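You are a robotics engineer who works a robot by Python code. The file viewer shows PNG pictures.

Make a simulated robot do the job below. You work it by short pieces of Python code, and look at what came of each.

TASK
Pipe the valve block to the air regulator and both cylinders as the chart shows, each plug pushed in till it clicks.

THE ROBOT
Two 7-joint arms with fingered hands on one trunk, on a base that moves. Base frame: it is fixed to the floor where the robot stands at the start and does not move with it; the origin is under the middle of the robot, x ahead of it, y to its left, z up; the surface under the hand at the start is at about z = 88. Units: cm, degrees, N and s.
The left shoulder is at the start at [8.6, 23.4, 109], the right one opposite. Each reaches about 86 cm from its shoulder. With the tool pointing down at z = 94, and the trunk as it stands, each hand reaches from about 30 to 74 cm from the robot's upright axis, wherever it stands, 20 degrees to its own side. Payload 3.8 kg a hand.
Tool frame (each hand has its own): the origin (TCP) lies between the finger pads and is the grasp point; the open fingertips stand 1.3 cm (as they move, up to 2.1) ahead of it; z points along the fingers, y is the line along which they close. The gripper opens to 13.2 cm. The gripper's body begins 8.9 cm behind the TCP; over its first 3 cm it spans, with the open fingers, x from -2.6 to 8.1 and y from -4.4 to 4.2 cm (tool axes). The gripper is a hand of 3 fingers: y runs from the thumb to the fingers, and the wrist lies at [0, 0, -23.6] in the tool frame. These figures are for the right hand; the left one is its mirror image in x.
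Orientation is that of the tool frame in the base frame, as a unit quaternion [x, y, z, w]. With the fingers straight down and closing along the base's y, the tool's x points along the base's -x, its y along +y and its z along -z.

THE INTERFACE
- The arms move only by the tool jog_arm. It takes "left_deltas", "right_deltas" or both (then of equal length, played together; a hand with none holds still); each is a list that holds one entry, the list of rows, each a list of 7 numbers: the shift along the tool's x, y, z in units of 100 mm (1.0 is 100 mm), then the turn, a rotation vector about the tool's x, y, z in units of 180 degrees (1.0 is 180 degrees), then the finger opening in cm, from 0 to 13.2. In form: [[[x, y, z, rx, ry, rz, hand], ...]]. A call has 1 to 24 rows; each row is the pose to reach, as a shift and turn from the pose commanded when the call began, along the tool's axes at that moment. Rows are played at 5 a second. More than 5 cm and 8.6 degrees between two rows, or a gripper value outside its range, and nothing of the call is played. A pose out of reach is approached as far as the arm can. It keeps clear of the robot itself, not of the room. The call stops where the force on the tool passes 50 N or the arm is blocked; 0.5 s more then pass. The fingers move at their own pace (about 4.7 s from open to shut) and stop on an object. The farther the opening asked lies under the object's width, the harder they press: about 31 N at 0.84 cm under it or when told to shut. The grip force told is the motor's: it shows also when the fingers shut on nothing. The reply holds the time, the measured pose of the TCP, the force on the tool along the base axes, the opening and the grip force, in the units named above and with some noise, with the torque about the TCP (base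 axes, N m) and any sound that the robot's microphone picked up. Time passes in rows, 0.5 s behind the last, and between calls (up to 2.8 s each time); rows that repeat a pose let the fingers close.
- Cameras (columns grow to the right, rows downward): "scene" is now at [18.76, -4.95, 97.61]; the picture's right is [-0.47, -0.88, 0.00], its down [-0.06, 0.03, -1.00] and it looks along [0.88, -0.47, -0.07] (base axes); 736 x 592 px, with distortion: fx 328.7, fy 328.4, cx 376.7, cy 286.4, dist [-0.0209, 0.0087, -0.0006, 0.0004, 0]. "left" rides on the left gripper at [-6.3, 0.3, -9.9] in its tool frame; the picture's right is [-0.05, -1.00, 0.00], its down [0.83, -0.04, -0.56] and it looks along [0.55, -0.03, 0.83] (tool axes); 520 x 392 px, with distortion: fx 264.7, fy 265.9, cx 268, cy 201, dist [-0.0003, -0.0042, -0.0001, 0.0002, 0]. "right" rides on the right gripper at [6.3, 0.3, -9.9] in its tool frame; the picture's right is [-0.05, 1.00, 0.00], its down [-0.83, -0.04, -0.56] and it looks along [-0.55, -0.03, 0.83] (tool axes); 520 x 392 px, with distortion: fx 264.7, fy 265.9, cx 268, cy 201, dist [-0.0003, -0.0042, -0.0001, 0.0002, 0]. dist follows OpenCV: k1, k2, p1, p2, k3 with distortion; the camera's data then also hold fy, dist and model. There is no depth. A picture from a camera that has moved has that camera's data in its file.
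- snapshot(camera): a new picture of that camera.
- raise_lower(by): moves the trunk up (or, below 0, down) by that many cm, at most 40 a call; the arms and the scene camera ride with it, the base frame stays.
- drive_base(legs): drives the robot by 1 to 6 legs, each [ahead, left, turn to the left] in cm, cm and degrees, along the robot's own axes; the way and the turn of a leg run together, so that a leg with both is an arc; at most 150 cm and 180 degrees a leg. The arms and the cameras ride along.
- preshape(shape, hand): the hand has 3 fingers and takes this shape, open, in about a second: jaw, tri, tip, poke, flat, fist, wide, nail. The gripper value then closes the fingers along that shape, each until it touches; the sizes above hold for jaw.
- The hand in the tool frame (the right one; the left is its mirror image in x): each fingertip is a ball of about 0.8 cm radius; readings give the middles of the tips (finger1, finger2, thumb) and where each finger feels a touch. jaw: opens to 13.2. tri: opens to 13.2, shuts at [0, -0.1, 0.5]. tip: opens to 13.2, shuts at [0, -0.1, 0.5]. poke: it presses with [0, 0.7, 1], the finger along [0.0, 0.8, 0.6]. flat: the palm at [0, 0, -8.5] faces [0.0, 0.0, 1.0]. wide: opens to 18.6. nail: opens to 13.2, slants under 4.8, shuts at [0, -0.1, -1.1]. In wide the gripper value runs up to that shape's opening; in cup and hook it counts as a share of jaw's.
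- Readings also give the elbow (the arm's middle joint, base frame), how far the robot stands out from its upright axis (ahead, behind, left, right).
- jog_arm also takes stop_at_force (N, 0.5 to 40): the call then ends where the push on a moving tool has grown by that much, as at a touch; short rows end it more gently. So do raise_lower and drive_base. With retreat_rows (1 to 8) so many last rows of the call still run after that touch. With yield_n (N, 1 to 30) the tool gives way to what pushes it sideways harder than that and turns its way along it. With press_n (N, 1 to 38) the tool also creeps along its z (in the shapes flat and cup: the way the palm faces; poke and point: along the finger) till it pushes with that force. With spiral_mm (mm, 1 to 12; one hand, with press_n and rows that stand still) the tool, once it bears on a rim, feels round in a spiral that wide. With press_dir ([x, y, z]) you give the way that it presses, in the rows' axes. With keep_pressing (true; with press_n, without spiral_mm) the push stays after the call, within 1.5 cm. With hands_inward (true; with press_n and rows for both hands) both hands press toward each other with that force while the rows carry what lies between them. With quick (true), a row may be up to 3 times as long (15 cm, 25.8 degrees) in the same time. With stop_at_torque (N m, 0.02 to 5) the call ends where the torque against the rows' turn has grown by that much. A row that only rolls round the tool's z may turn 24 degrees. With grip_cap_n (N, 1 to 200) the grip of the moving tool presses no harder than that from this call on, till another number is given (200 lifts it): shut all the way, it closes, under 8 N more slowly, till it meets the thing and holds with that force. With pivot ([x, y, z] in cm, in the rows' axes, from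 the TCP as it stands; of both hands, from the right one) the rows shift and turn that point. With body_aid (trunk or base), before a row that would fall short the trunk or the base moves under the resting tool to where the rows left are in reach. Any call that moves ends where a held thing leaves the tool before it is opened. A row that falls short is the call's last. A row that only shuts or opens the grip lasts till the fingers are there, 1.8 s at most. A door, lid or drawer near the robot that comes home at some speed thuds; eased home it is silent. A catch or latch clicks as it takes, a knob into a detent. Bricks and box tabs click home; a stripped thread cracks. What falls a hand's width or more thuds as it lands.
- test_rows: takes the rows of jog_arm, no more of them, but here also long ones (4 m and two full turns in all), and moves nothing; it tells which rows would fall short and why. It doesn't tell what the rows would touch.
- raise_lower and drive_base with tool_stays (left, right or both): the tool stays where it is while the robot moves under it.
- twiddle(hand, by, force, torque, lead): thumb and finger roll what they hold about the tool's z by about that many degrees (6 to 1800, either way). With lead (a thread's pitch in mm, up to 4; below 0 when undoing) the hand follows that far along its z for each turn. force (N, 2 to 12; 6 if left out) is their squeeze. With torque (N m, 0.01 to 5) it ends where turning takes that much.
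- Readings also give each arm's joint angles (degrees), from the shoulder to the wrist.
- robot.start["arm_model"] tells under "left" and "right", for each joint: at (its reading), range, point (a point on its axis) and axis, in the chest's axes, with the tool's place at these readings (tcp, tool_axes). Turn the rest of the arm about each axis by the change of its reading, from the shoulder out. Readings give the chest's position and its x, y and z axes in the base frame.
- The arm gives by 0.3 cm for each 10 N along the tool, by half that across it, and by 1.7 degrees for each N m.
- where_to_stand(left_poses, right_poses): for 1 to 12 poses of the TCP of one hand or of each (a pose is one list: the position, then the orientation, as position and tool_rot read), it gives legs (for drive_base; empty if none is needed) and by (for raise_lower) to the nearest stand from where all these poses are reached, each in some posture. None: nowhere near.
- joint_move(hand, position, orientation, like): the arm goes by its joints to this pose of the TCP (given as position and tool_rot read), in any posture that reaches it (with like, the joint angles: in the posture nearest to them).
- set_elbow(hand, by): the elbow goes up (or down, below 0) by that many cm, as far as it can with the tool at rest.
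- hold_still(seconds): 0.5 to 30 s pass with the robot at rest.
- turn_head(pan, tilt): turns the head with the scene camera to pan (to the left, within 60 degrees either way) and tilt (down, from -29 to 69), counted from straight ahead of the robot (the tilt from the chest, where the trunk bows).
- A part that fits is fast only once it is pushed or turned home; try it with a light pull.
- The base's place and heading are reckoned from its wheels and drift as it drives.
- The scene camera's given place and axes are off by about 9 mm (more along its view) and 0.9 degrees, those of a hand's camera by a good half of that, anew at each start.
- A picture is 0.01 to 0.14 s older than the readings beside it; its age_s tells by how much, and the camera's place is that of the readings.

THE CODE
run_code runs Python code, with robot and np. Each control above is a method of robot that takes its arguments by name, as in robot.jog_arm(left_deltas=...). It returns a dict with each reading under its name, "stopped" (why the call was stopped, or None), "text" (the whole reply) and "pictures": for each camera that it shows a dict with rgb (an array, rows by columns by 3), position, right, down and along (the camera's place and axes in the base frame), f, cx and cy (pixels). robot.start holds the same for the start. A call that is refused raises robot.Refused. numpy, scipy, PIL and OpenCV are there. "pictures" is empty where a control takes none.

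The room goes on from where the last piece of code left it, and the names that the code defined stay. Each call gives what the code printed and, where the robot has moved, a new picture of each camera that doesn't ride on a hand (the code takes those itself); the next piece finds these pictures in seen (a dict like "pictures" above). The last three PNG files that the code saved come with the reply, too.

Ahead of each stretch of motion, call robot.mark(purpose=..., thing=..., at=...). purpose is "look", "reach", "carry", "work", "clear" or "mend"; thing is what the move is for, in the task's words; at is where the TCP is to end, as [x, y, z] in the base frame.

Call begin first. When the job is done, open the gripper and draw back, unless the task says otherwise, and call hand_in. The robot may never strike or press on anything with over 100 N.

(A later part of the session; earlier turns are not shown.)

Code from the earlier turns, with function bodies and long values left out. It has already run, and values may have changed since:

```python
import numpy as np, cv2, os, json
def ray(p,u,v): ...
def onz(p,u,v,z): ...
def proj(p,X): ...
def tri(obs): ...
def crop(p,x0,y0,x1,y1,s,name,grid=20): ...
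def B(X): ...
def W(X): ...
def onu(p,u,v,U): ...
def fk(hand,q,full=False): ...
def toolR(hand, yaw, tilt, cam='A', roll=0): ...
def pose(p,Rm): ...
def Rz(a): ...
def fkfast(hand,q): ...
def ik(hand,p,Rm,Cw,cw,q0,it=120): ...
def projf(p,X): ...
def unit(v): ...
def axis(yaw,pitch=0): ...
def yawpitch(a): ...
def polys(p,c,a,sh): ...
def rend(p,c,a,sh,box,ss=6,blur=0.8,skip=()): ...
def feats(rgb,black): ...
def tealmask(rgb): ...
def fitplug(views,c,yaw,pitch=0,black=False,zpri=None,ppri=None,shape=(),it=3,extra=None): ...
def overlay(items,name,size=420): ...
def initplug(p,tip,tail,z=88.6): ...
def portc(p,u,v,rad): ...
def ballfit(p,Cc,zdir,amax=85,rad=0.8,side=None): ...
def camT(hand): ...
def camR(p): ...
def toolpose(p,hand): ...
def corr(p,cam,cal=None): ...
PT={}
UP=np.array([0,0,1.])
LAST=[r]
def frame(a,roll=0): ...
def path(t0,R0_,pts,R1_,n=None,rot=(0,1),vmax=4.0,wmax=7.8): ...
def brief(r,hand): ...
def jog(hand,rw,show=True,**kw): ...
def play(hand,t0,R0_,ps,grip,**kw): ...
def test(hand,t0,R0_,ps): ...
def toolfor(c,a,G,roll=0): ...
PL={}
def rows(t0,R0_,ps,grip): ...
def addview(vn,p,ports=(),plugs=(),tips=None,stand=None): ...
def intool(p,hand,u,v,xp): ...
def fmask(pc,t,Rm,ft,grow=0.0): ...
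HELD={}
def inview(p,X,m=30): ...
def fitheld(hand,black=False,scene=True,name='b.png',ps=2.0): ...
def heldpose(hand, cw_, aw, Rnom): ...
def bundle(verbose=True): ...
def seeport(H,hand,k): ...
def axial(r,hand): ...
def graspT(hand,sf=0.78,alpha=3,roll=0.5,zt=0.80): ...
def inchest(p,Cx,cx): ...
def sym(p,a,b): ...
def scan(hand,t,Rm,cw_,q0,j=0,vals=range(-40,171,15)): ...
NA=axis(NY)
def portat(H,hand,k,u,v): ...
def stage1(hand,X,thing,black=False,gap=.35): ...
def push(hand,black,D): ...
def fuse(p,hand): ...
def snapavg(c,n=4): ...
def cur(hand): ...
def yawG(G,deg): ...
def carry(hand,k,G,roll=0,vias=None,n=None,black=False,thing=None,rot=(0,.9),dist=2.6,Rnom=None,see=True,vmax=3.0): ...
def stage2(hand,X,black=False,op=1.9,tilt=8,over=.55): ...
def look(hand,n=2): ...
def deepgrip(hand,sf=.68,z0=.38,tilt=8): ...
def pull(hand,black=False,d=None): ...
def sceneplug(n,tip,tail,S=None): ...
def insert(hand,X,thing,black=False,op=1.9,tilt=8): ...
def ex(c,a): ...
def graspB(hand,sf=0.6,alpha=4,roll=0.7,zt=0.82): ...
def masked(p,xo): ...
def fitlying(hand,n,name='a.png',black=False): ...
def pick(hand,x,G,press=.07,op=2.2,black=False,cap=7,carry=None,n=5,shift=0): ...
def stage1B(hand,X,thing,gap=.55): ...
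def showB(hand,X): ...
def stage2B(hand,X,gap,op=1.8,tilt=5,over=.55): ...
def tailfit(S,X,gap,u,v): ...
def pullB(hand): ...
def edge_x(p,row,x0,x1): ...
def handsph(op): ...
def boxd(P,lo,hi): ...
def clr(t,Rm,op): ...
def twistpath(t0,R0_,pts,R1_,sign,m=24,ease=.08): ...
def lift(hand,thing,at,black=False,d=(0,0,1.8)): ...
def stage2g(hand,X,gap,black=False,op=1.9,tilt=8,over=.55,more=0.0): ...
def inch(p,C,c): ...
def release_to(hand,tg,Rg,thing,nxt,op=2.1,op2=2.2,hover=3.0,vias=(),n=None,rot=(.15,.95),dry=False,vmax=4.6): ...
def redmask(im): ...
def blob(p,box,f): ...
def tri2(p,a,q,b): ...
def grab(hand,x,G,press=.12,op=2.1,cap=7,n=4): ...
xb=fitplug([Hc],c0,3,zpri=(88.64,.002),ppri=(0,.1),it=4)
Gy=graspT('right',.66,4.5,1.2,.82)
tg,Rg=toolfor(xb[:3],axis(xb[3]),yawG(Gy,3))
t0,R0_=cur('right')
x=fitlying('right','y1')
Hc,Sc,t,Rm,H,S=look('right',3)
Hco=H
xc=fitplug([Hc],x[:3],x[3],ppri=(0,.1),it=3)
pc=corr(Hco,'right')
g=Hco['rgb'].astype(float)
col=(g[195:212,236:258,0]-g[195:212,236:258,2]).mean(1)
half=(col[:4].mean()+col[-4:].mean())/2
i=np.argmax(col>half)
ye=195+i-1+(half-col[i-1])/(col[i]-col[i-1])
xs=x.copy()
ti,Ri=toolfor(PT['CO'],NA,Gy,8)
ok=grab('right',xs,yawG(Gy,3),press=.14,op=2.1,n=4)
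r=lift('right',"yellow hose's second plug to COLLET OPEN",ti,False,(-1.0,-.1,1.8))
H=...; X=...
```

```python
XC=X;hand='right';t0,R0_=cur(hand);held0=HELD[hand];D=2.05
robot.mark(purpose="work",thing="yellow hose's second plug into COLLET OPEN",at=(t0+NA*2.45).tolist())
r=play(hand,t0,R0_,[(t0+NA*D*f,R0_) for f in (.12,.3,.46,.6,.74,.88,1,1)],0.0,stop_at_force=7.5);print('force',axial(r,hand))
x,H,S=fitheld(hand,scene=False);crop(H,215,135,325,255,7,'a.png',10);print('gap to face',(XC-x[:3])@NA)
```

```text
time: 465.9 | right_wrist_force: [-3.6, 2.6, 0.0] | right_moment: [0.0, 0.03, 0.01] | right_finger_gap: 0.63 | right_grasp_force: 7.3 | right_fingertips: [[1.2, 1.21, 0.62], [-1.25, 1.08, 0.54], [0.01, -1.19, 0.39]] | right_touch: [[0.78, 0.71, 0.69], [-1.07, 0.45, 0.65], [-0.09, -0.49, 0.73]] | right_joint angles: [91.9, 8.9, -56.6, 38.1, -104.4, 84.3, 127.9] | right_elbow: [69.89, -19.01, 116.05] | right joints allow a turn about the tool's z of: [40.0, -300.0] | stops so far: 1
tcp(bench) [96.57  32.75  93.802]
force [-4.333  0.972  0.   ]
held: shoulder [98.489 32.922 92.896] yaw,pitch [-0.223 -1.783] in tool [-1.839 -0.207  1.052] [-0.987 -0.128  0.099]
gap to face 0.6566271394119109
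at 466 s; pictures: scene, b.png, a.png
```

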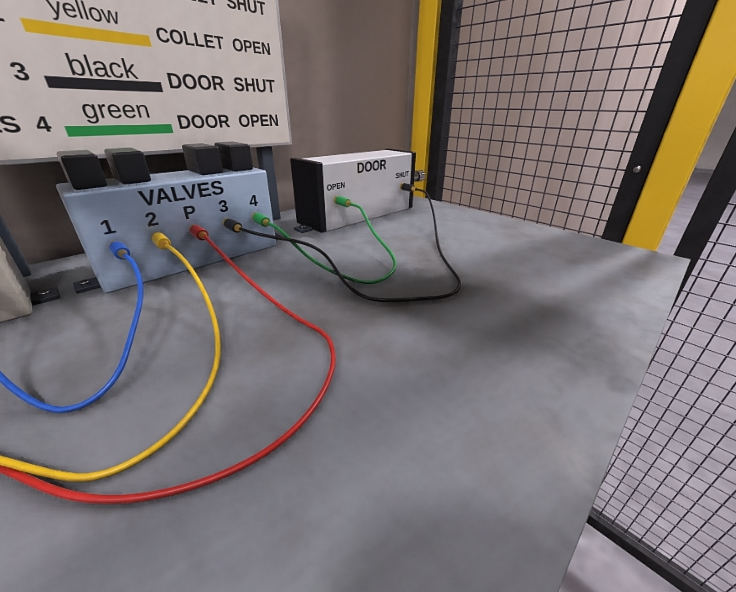

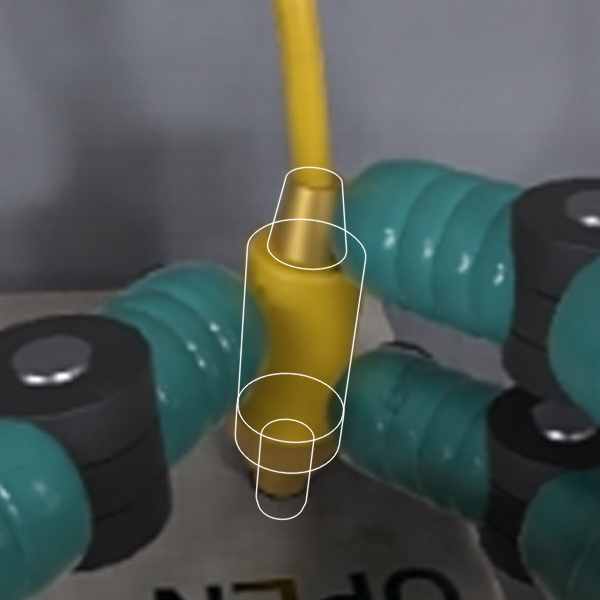

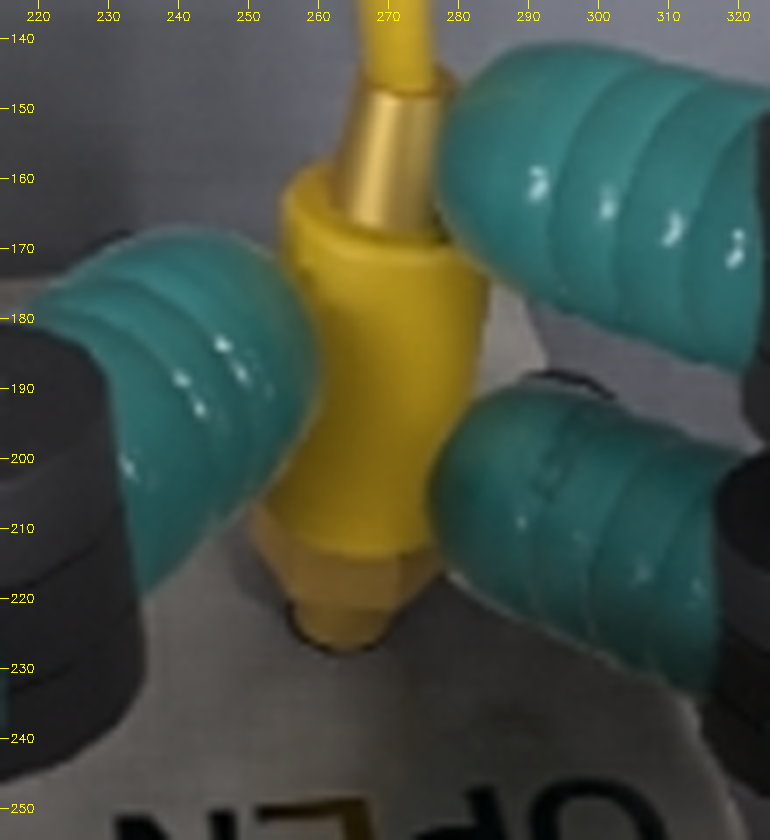

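```python
HELD['right']=(np.array([-1.86,-.21,1.01]),unit([-.989,-.128,.078]))
r=stage2g('right',XC+W([-.03,.02,-.03]),.68,op=2.0,tilt=9,over=.68)
```

```text
time: 469.4 | right_wrist_force: [-0.1, 0.0, 0.5] | right_moment: [0.02, 0.02, 0.01] | right_finger_gap: 0.79 | right_grasp_force: 19.6 | right_fingertips: [[1.18, 1.08, 0.52], [-1.16, 1.23, 0.46], [0.04, -1.05, 0.4]] | right_touch: [[0.99, 0.59, 0.52], [-1.11, 0.6, 0.67], [-0.01, -0.54, 0.43]] | right_joint angles: [88.9, 12.7, -58.5, 50.1, -108.6, 82.0, 140.3] | right_elbow: [69.13, -21.48, 114.66] | right joints allow a turn about the tool's z of: [30.0, -310.0] | stops so far: 1
tcp(bench) [96.444 32.728 93.254]
held: shoulder [98.448 32.887 92.843] yaw,pitch [ 0.17  -2.008] in tool [-1.915  0.017  0.735] [-0.981 -0.04   0.189]
time: 471.0 | right_wrist_force: [-16.8, 4.6, 0.9] | right_mean force: [-16.32, 3.37, 0.91] | right_moment: [0.0, 0.09, 0.03] | right_finger_gap: 0.85 | right_grasp_force: 24.7 | right_fingertips: [[1.15, 1.08, 0.4], [-1.19, 1.2, 0.48], [0.04, -1.05, 0.4]] | right_touch: [[0.87, 0.68, 0.43], [-1.11, 0.68, 0.58], [0.01, -0.49, 0.48]] | right_joint angles: [90.4, 10.5, -58.4, 44.0, -107.9, 81.5, 136.8] | right_elbow: [69.56, -20.37, 115.58] | right joints allow a turn about the tool's z of: [40.0, -310.0] | heard: snap | stops so far: 1
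tcp(bench) [97.225 32.825 93.419]
force [-16.328  -3.332   0.91 ]
held: shoulder [99.185 32.953 93.011] yaw,pitch [-0.378 -1.606] in tool [-1.875 -0.014  0.713] [-0.983 -0.051  0.177]
pull [3.59  0.864 0.79 ] None None
held: shoulder [99.188 32.897 92.879] yaw,pitch [ 0.464 -0.988] in tool [-1.963  0.049  0.726] [-0.983 -0.03   0.179]
at 472 s; pictures: scene, a.png, b.png, c.png
```

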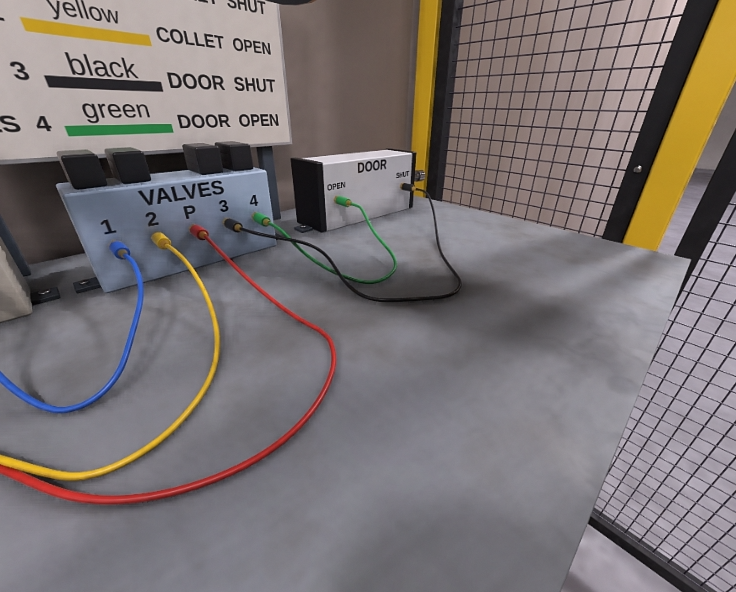

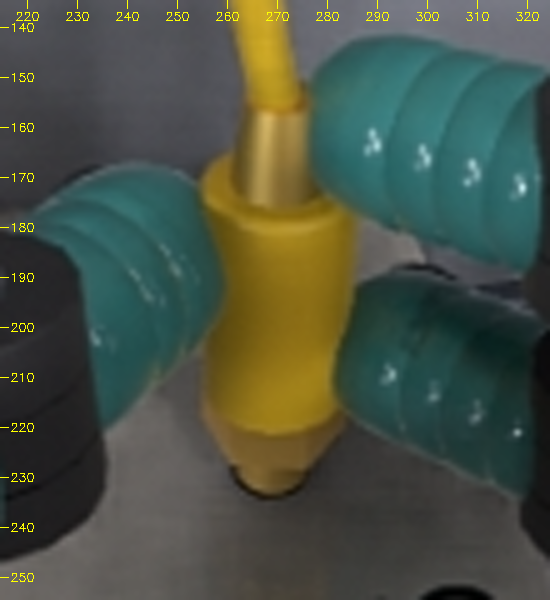

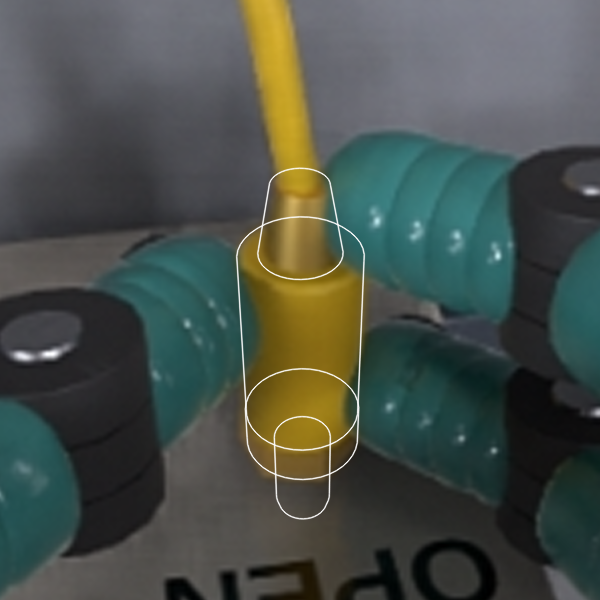

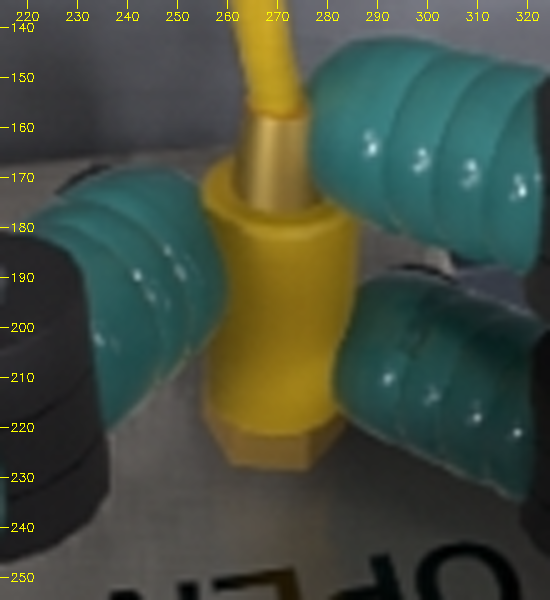

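```python
hand='right';t0,R0_=cur(hand);t0c=t0-NA*.043*axial(LAST[0],hand)[0];zz=-R0_[:,2];zz=unit(zz-NA*(zz@NA))
v1=t0+zz*2.2-NA*.3;v2=t0+zz*4.5-NA*3.5;te=W([76,4,110]);Re=toolR('right',15,12,'A',0)
ps=path(t0,R0_,[v1,v2,te],Re,n=16,rot=(.15,.95),vmax=4.2);tx=test(hand,t0c,R0_,ps);print(len(ps),tx.split('\n')[0])
if 'fall short' not in tx:
    robot.mark(purpose="clear",thing="yellow hose's plug in COLLET OPEN",at=te.tolist())
    jog(hand,[[0,0,0,0,0,0,2.3]],show=False);assert LAST[0]['right_finger_gap']>1.6
    r=play(hand,t0c,R0_,ps,[2.3]*5+[7.0]*(len(ps)-5))
    robot.mark(purpose="look",thing="all ten plugs against the chart",at=te.tolist())
    r=robot.turn_head(pan=-12,tilt=14);LAST[0]=r
S=snapavg('scene',4);crop(S,0,0,736,592,2,'a.png',0);H=snapavg('right',3);crop(H,0,0,520,392,2,'b.png',0);crop(S,40,230,736,380,3,'c.png',0)
```

```text
16 every row is in reach
time: 476.7 | right_wrist_force: [0.3, -0.1, -0.7] | right_moment: [-0.01, 0.01, -0.01] | right_finger_gap: 6.95 | right_grasp_force: 0.0 | right_fingertips: [[1.25, 4.29, 0.59], [-1.26, 4.27, 0.42], [-0.03, -4.4, 0.37]] | right_joint angles: [83.3, 77.4, -45.6, 125.4, -79.4, 96.8, 143.5] | right_elbow: [44.96, -44.96, 124.83] | right joints allow a turn about the tool's z of: [30.0, -310.0] | stops so far: 1
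tcp(bench) [ 76.047   4.014 110.087]
at 478 s; pictures: scene, a.png, b.png
```

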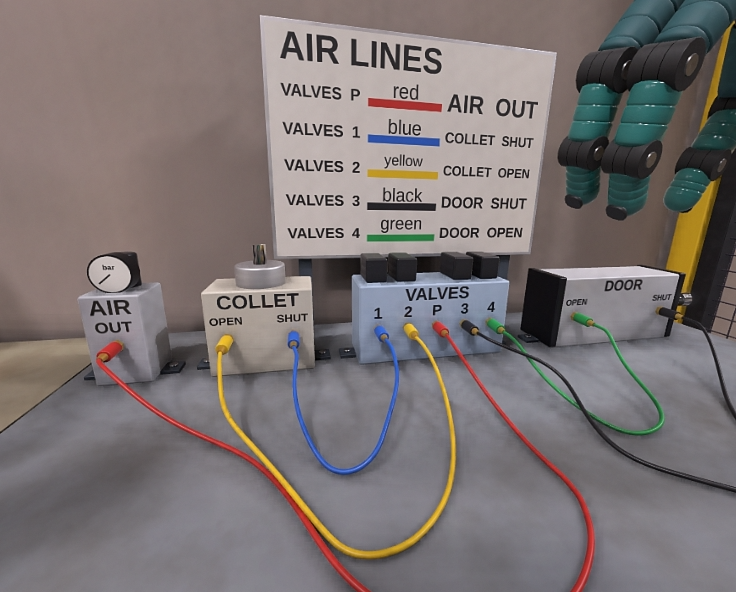

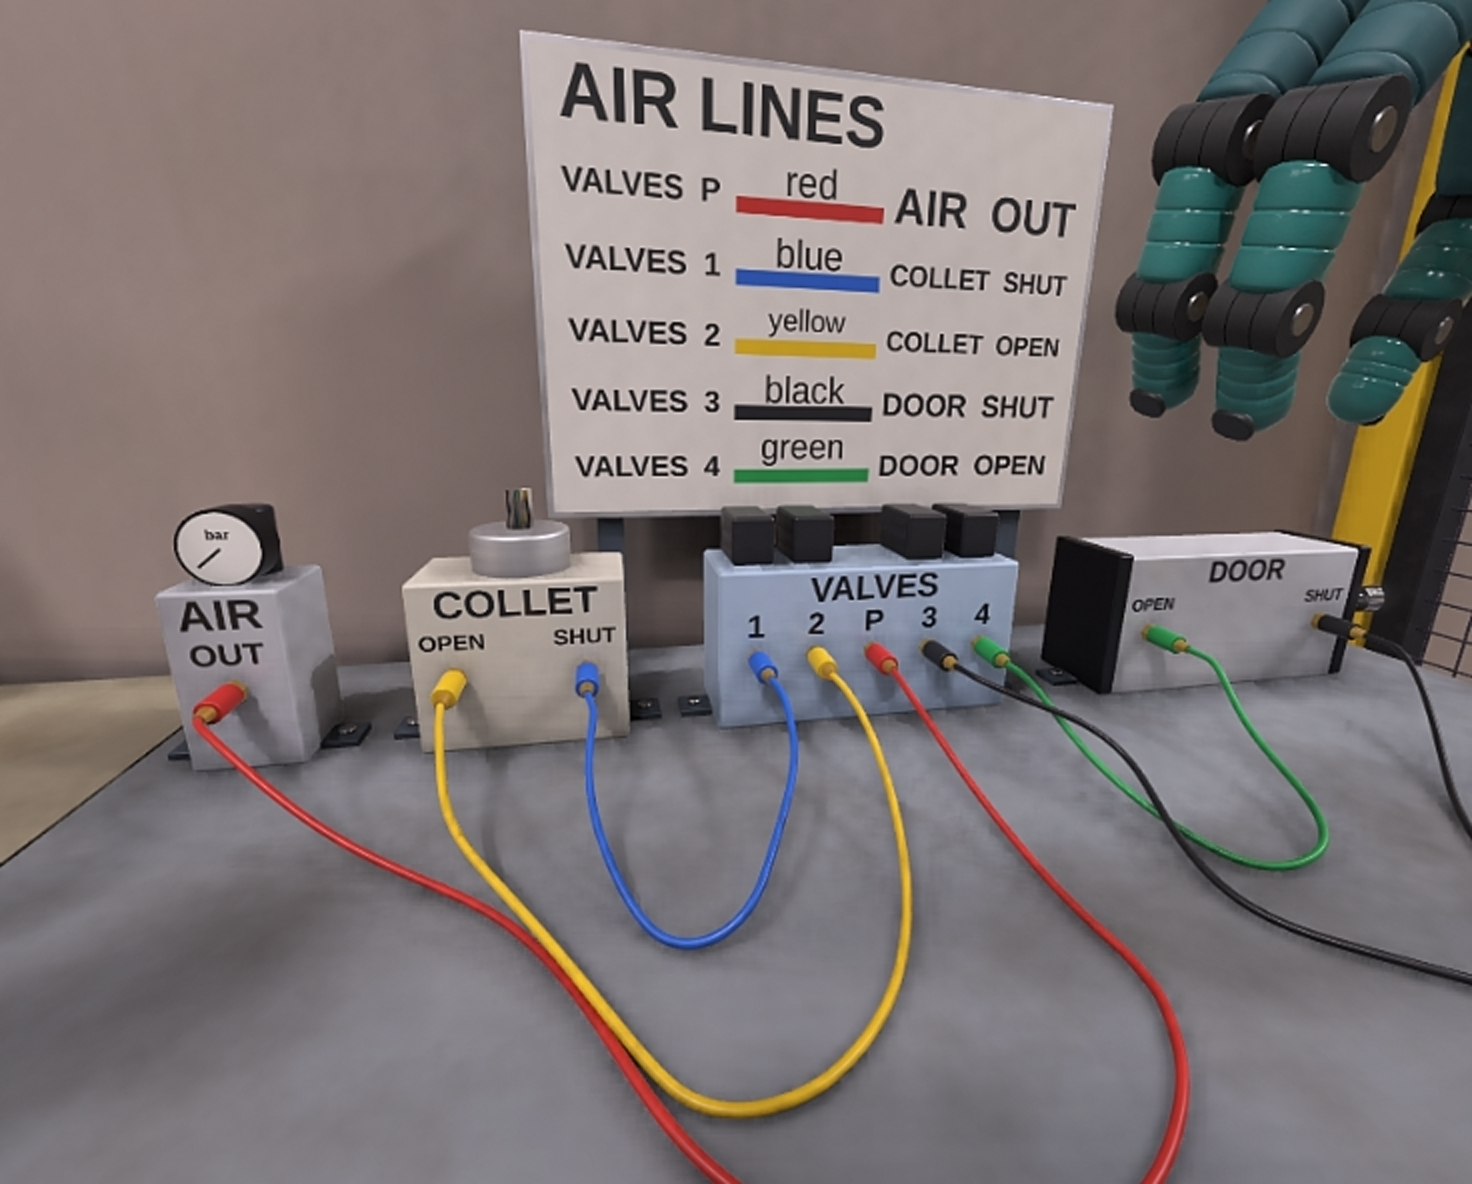

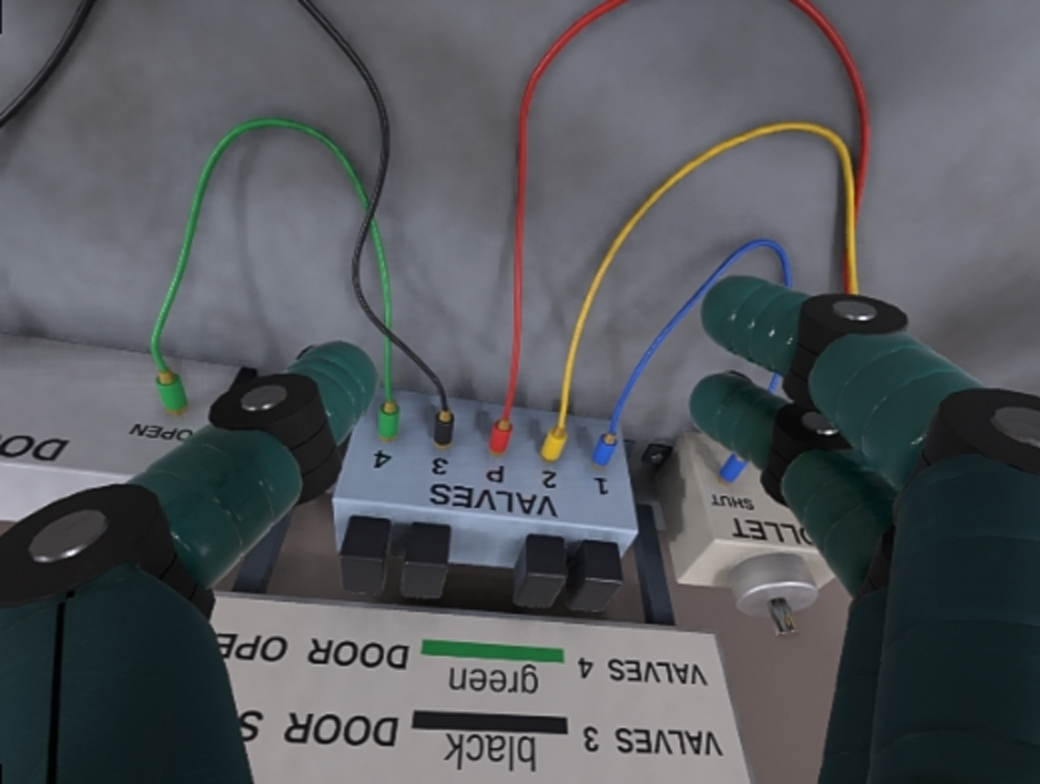

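```python
Sc=corr(S,'scene');Hc=corr(H,'right');L=snapavg('left',4);Lc=corr(L,'left')
seat=lambda k: np.r_[PT[k],0,0]
overlay([(Hc,seat(k)) for k in ['1','2','P','3','4']],'a.png',300)
overlay([(Sc,seat(k)) for k in ['AIR','CO','CS','DO','DS']],'b.png',300)
crop(L,0,0,520,392,2,'d.png',0)
```

```text
at 478 s; pictures: a.png, b.png, d.png
```

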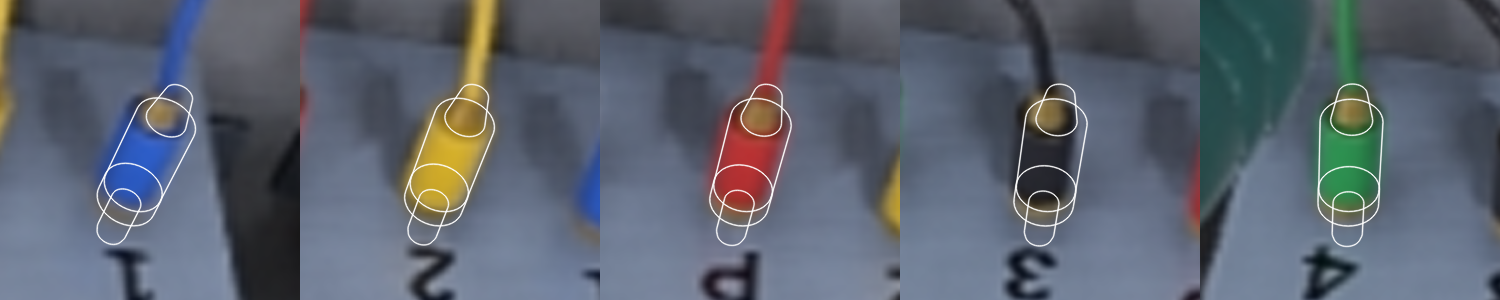

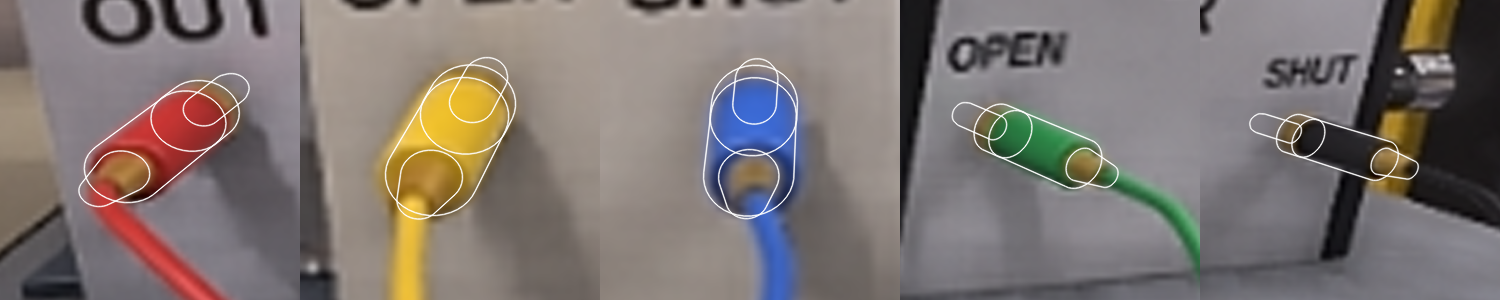

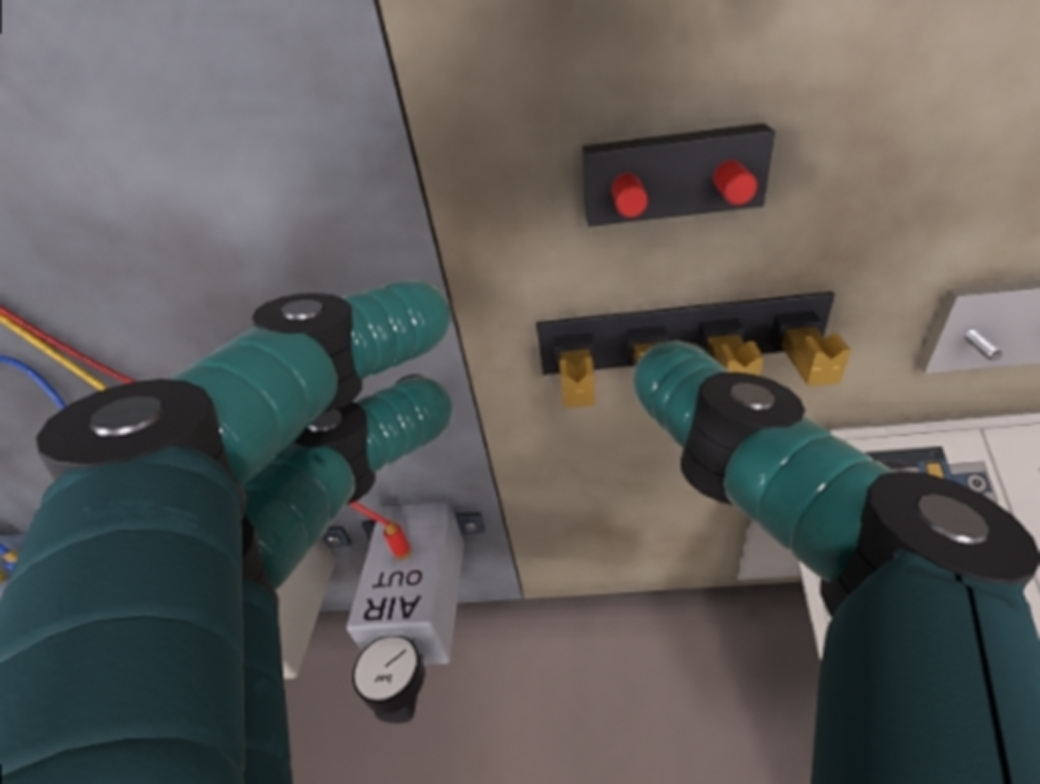

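Request:
hand_in()

```text
Handed in.
```

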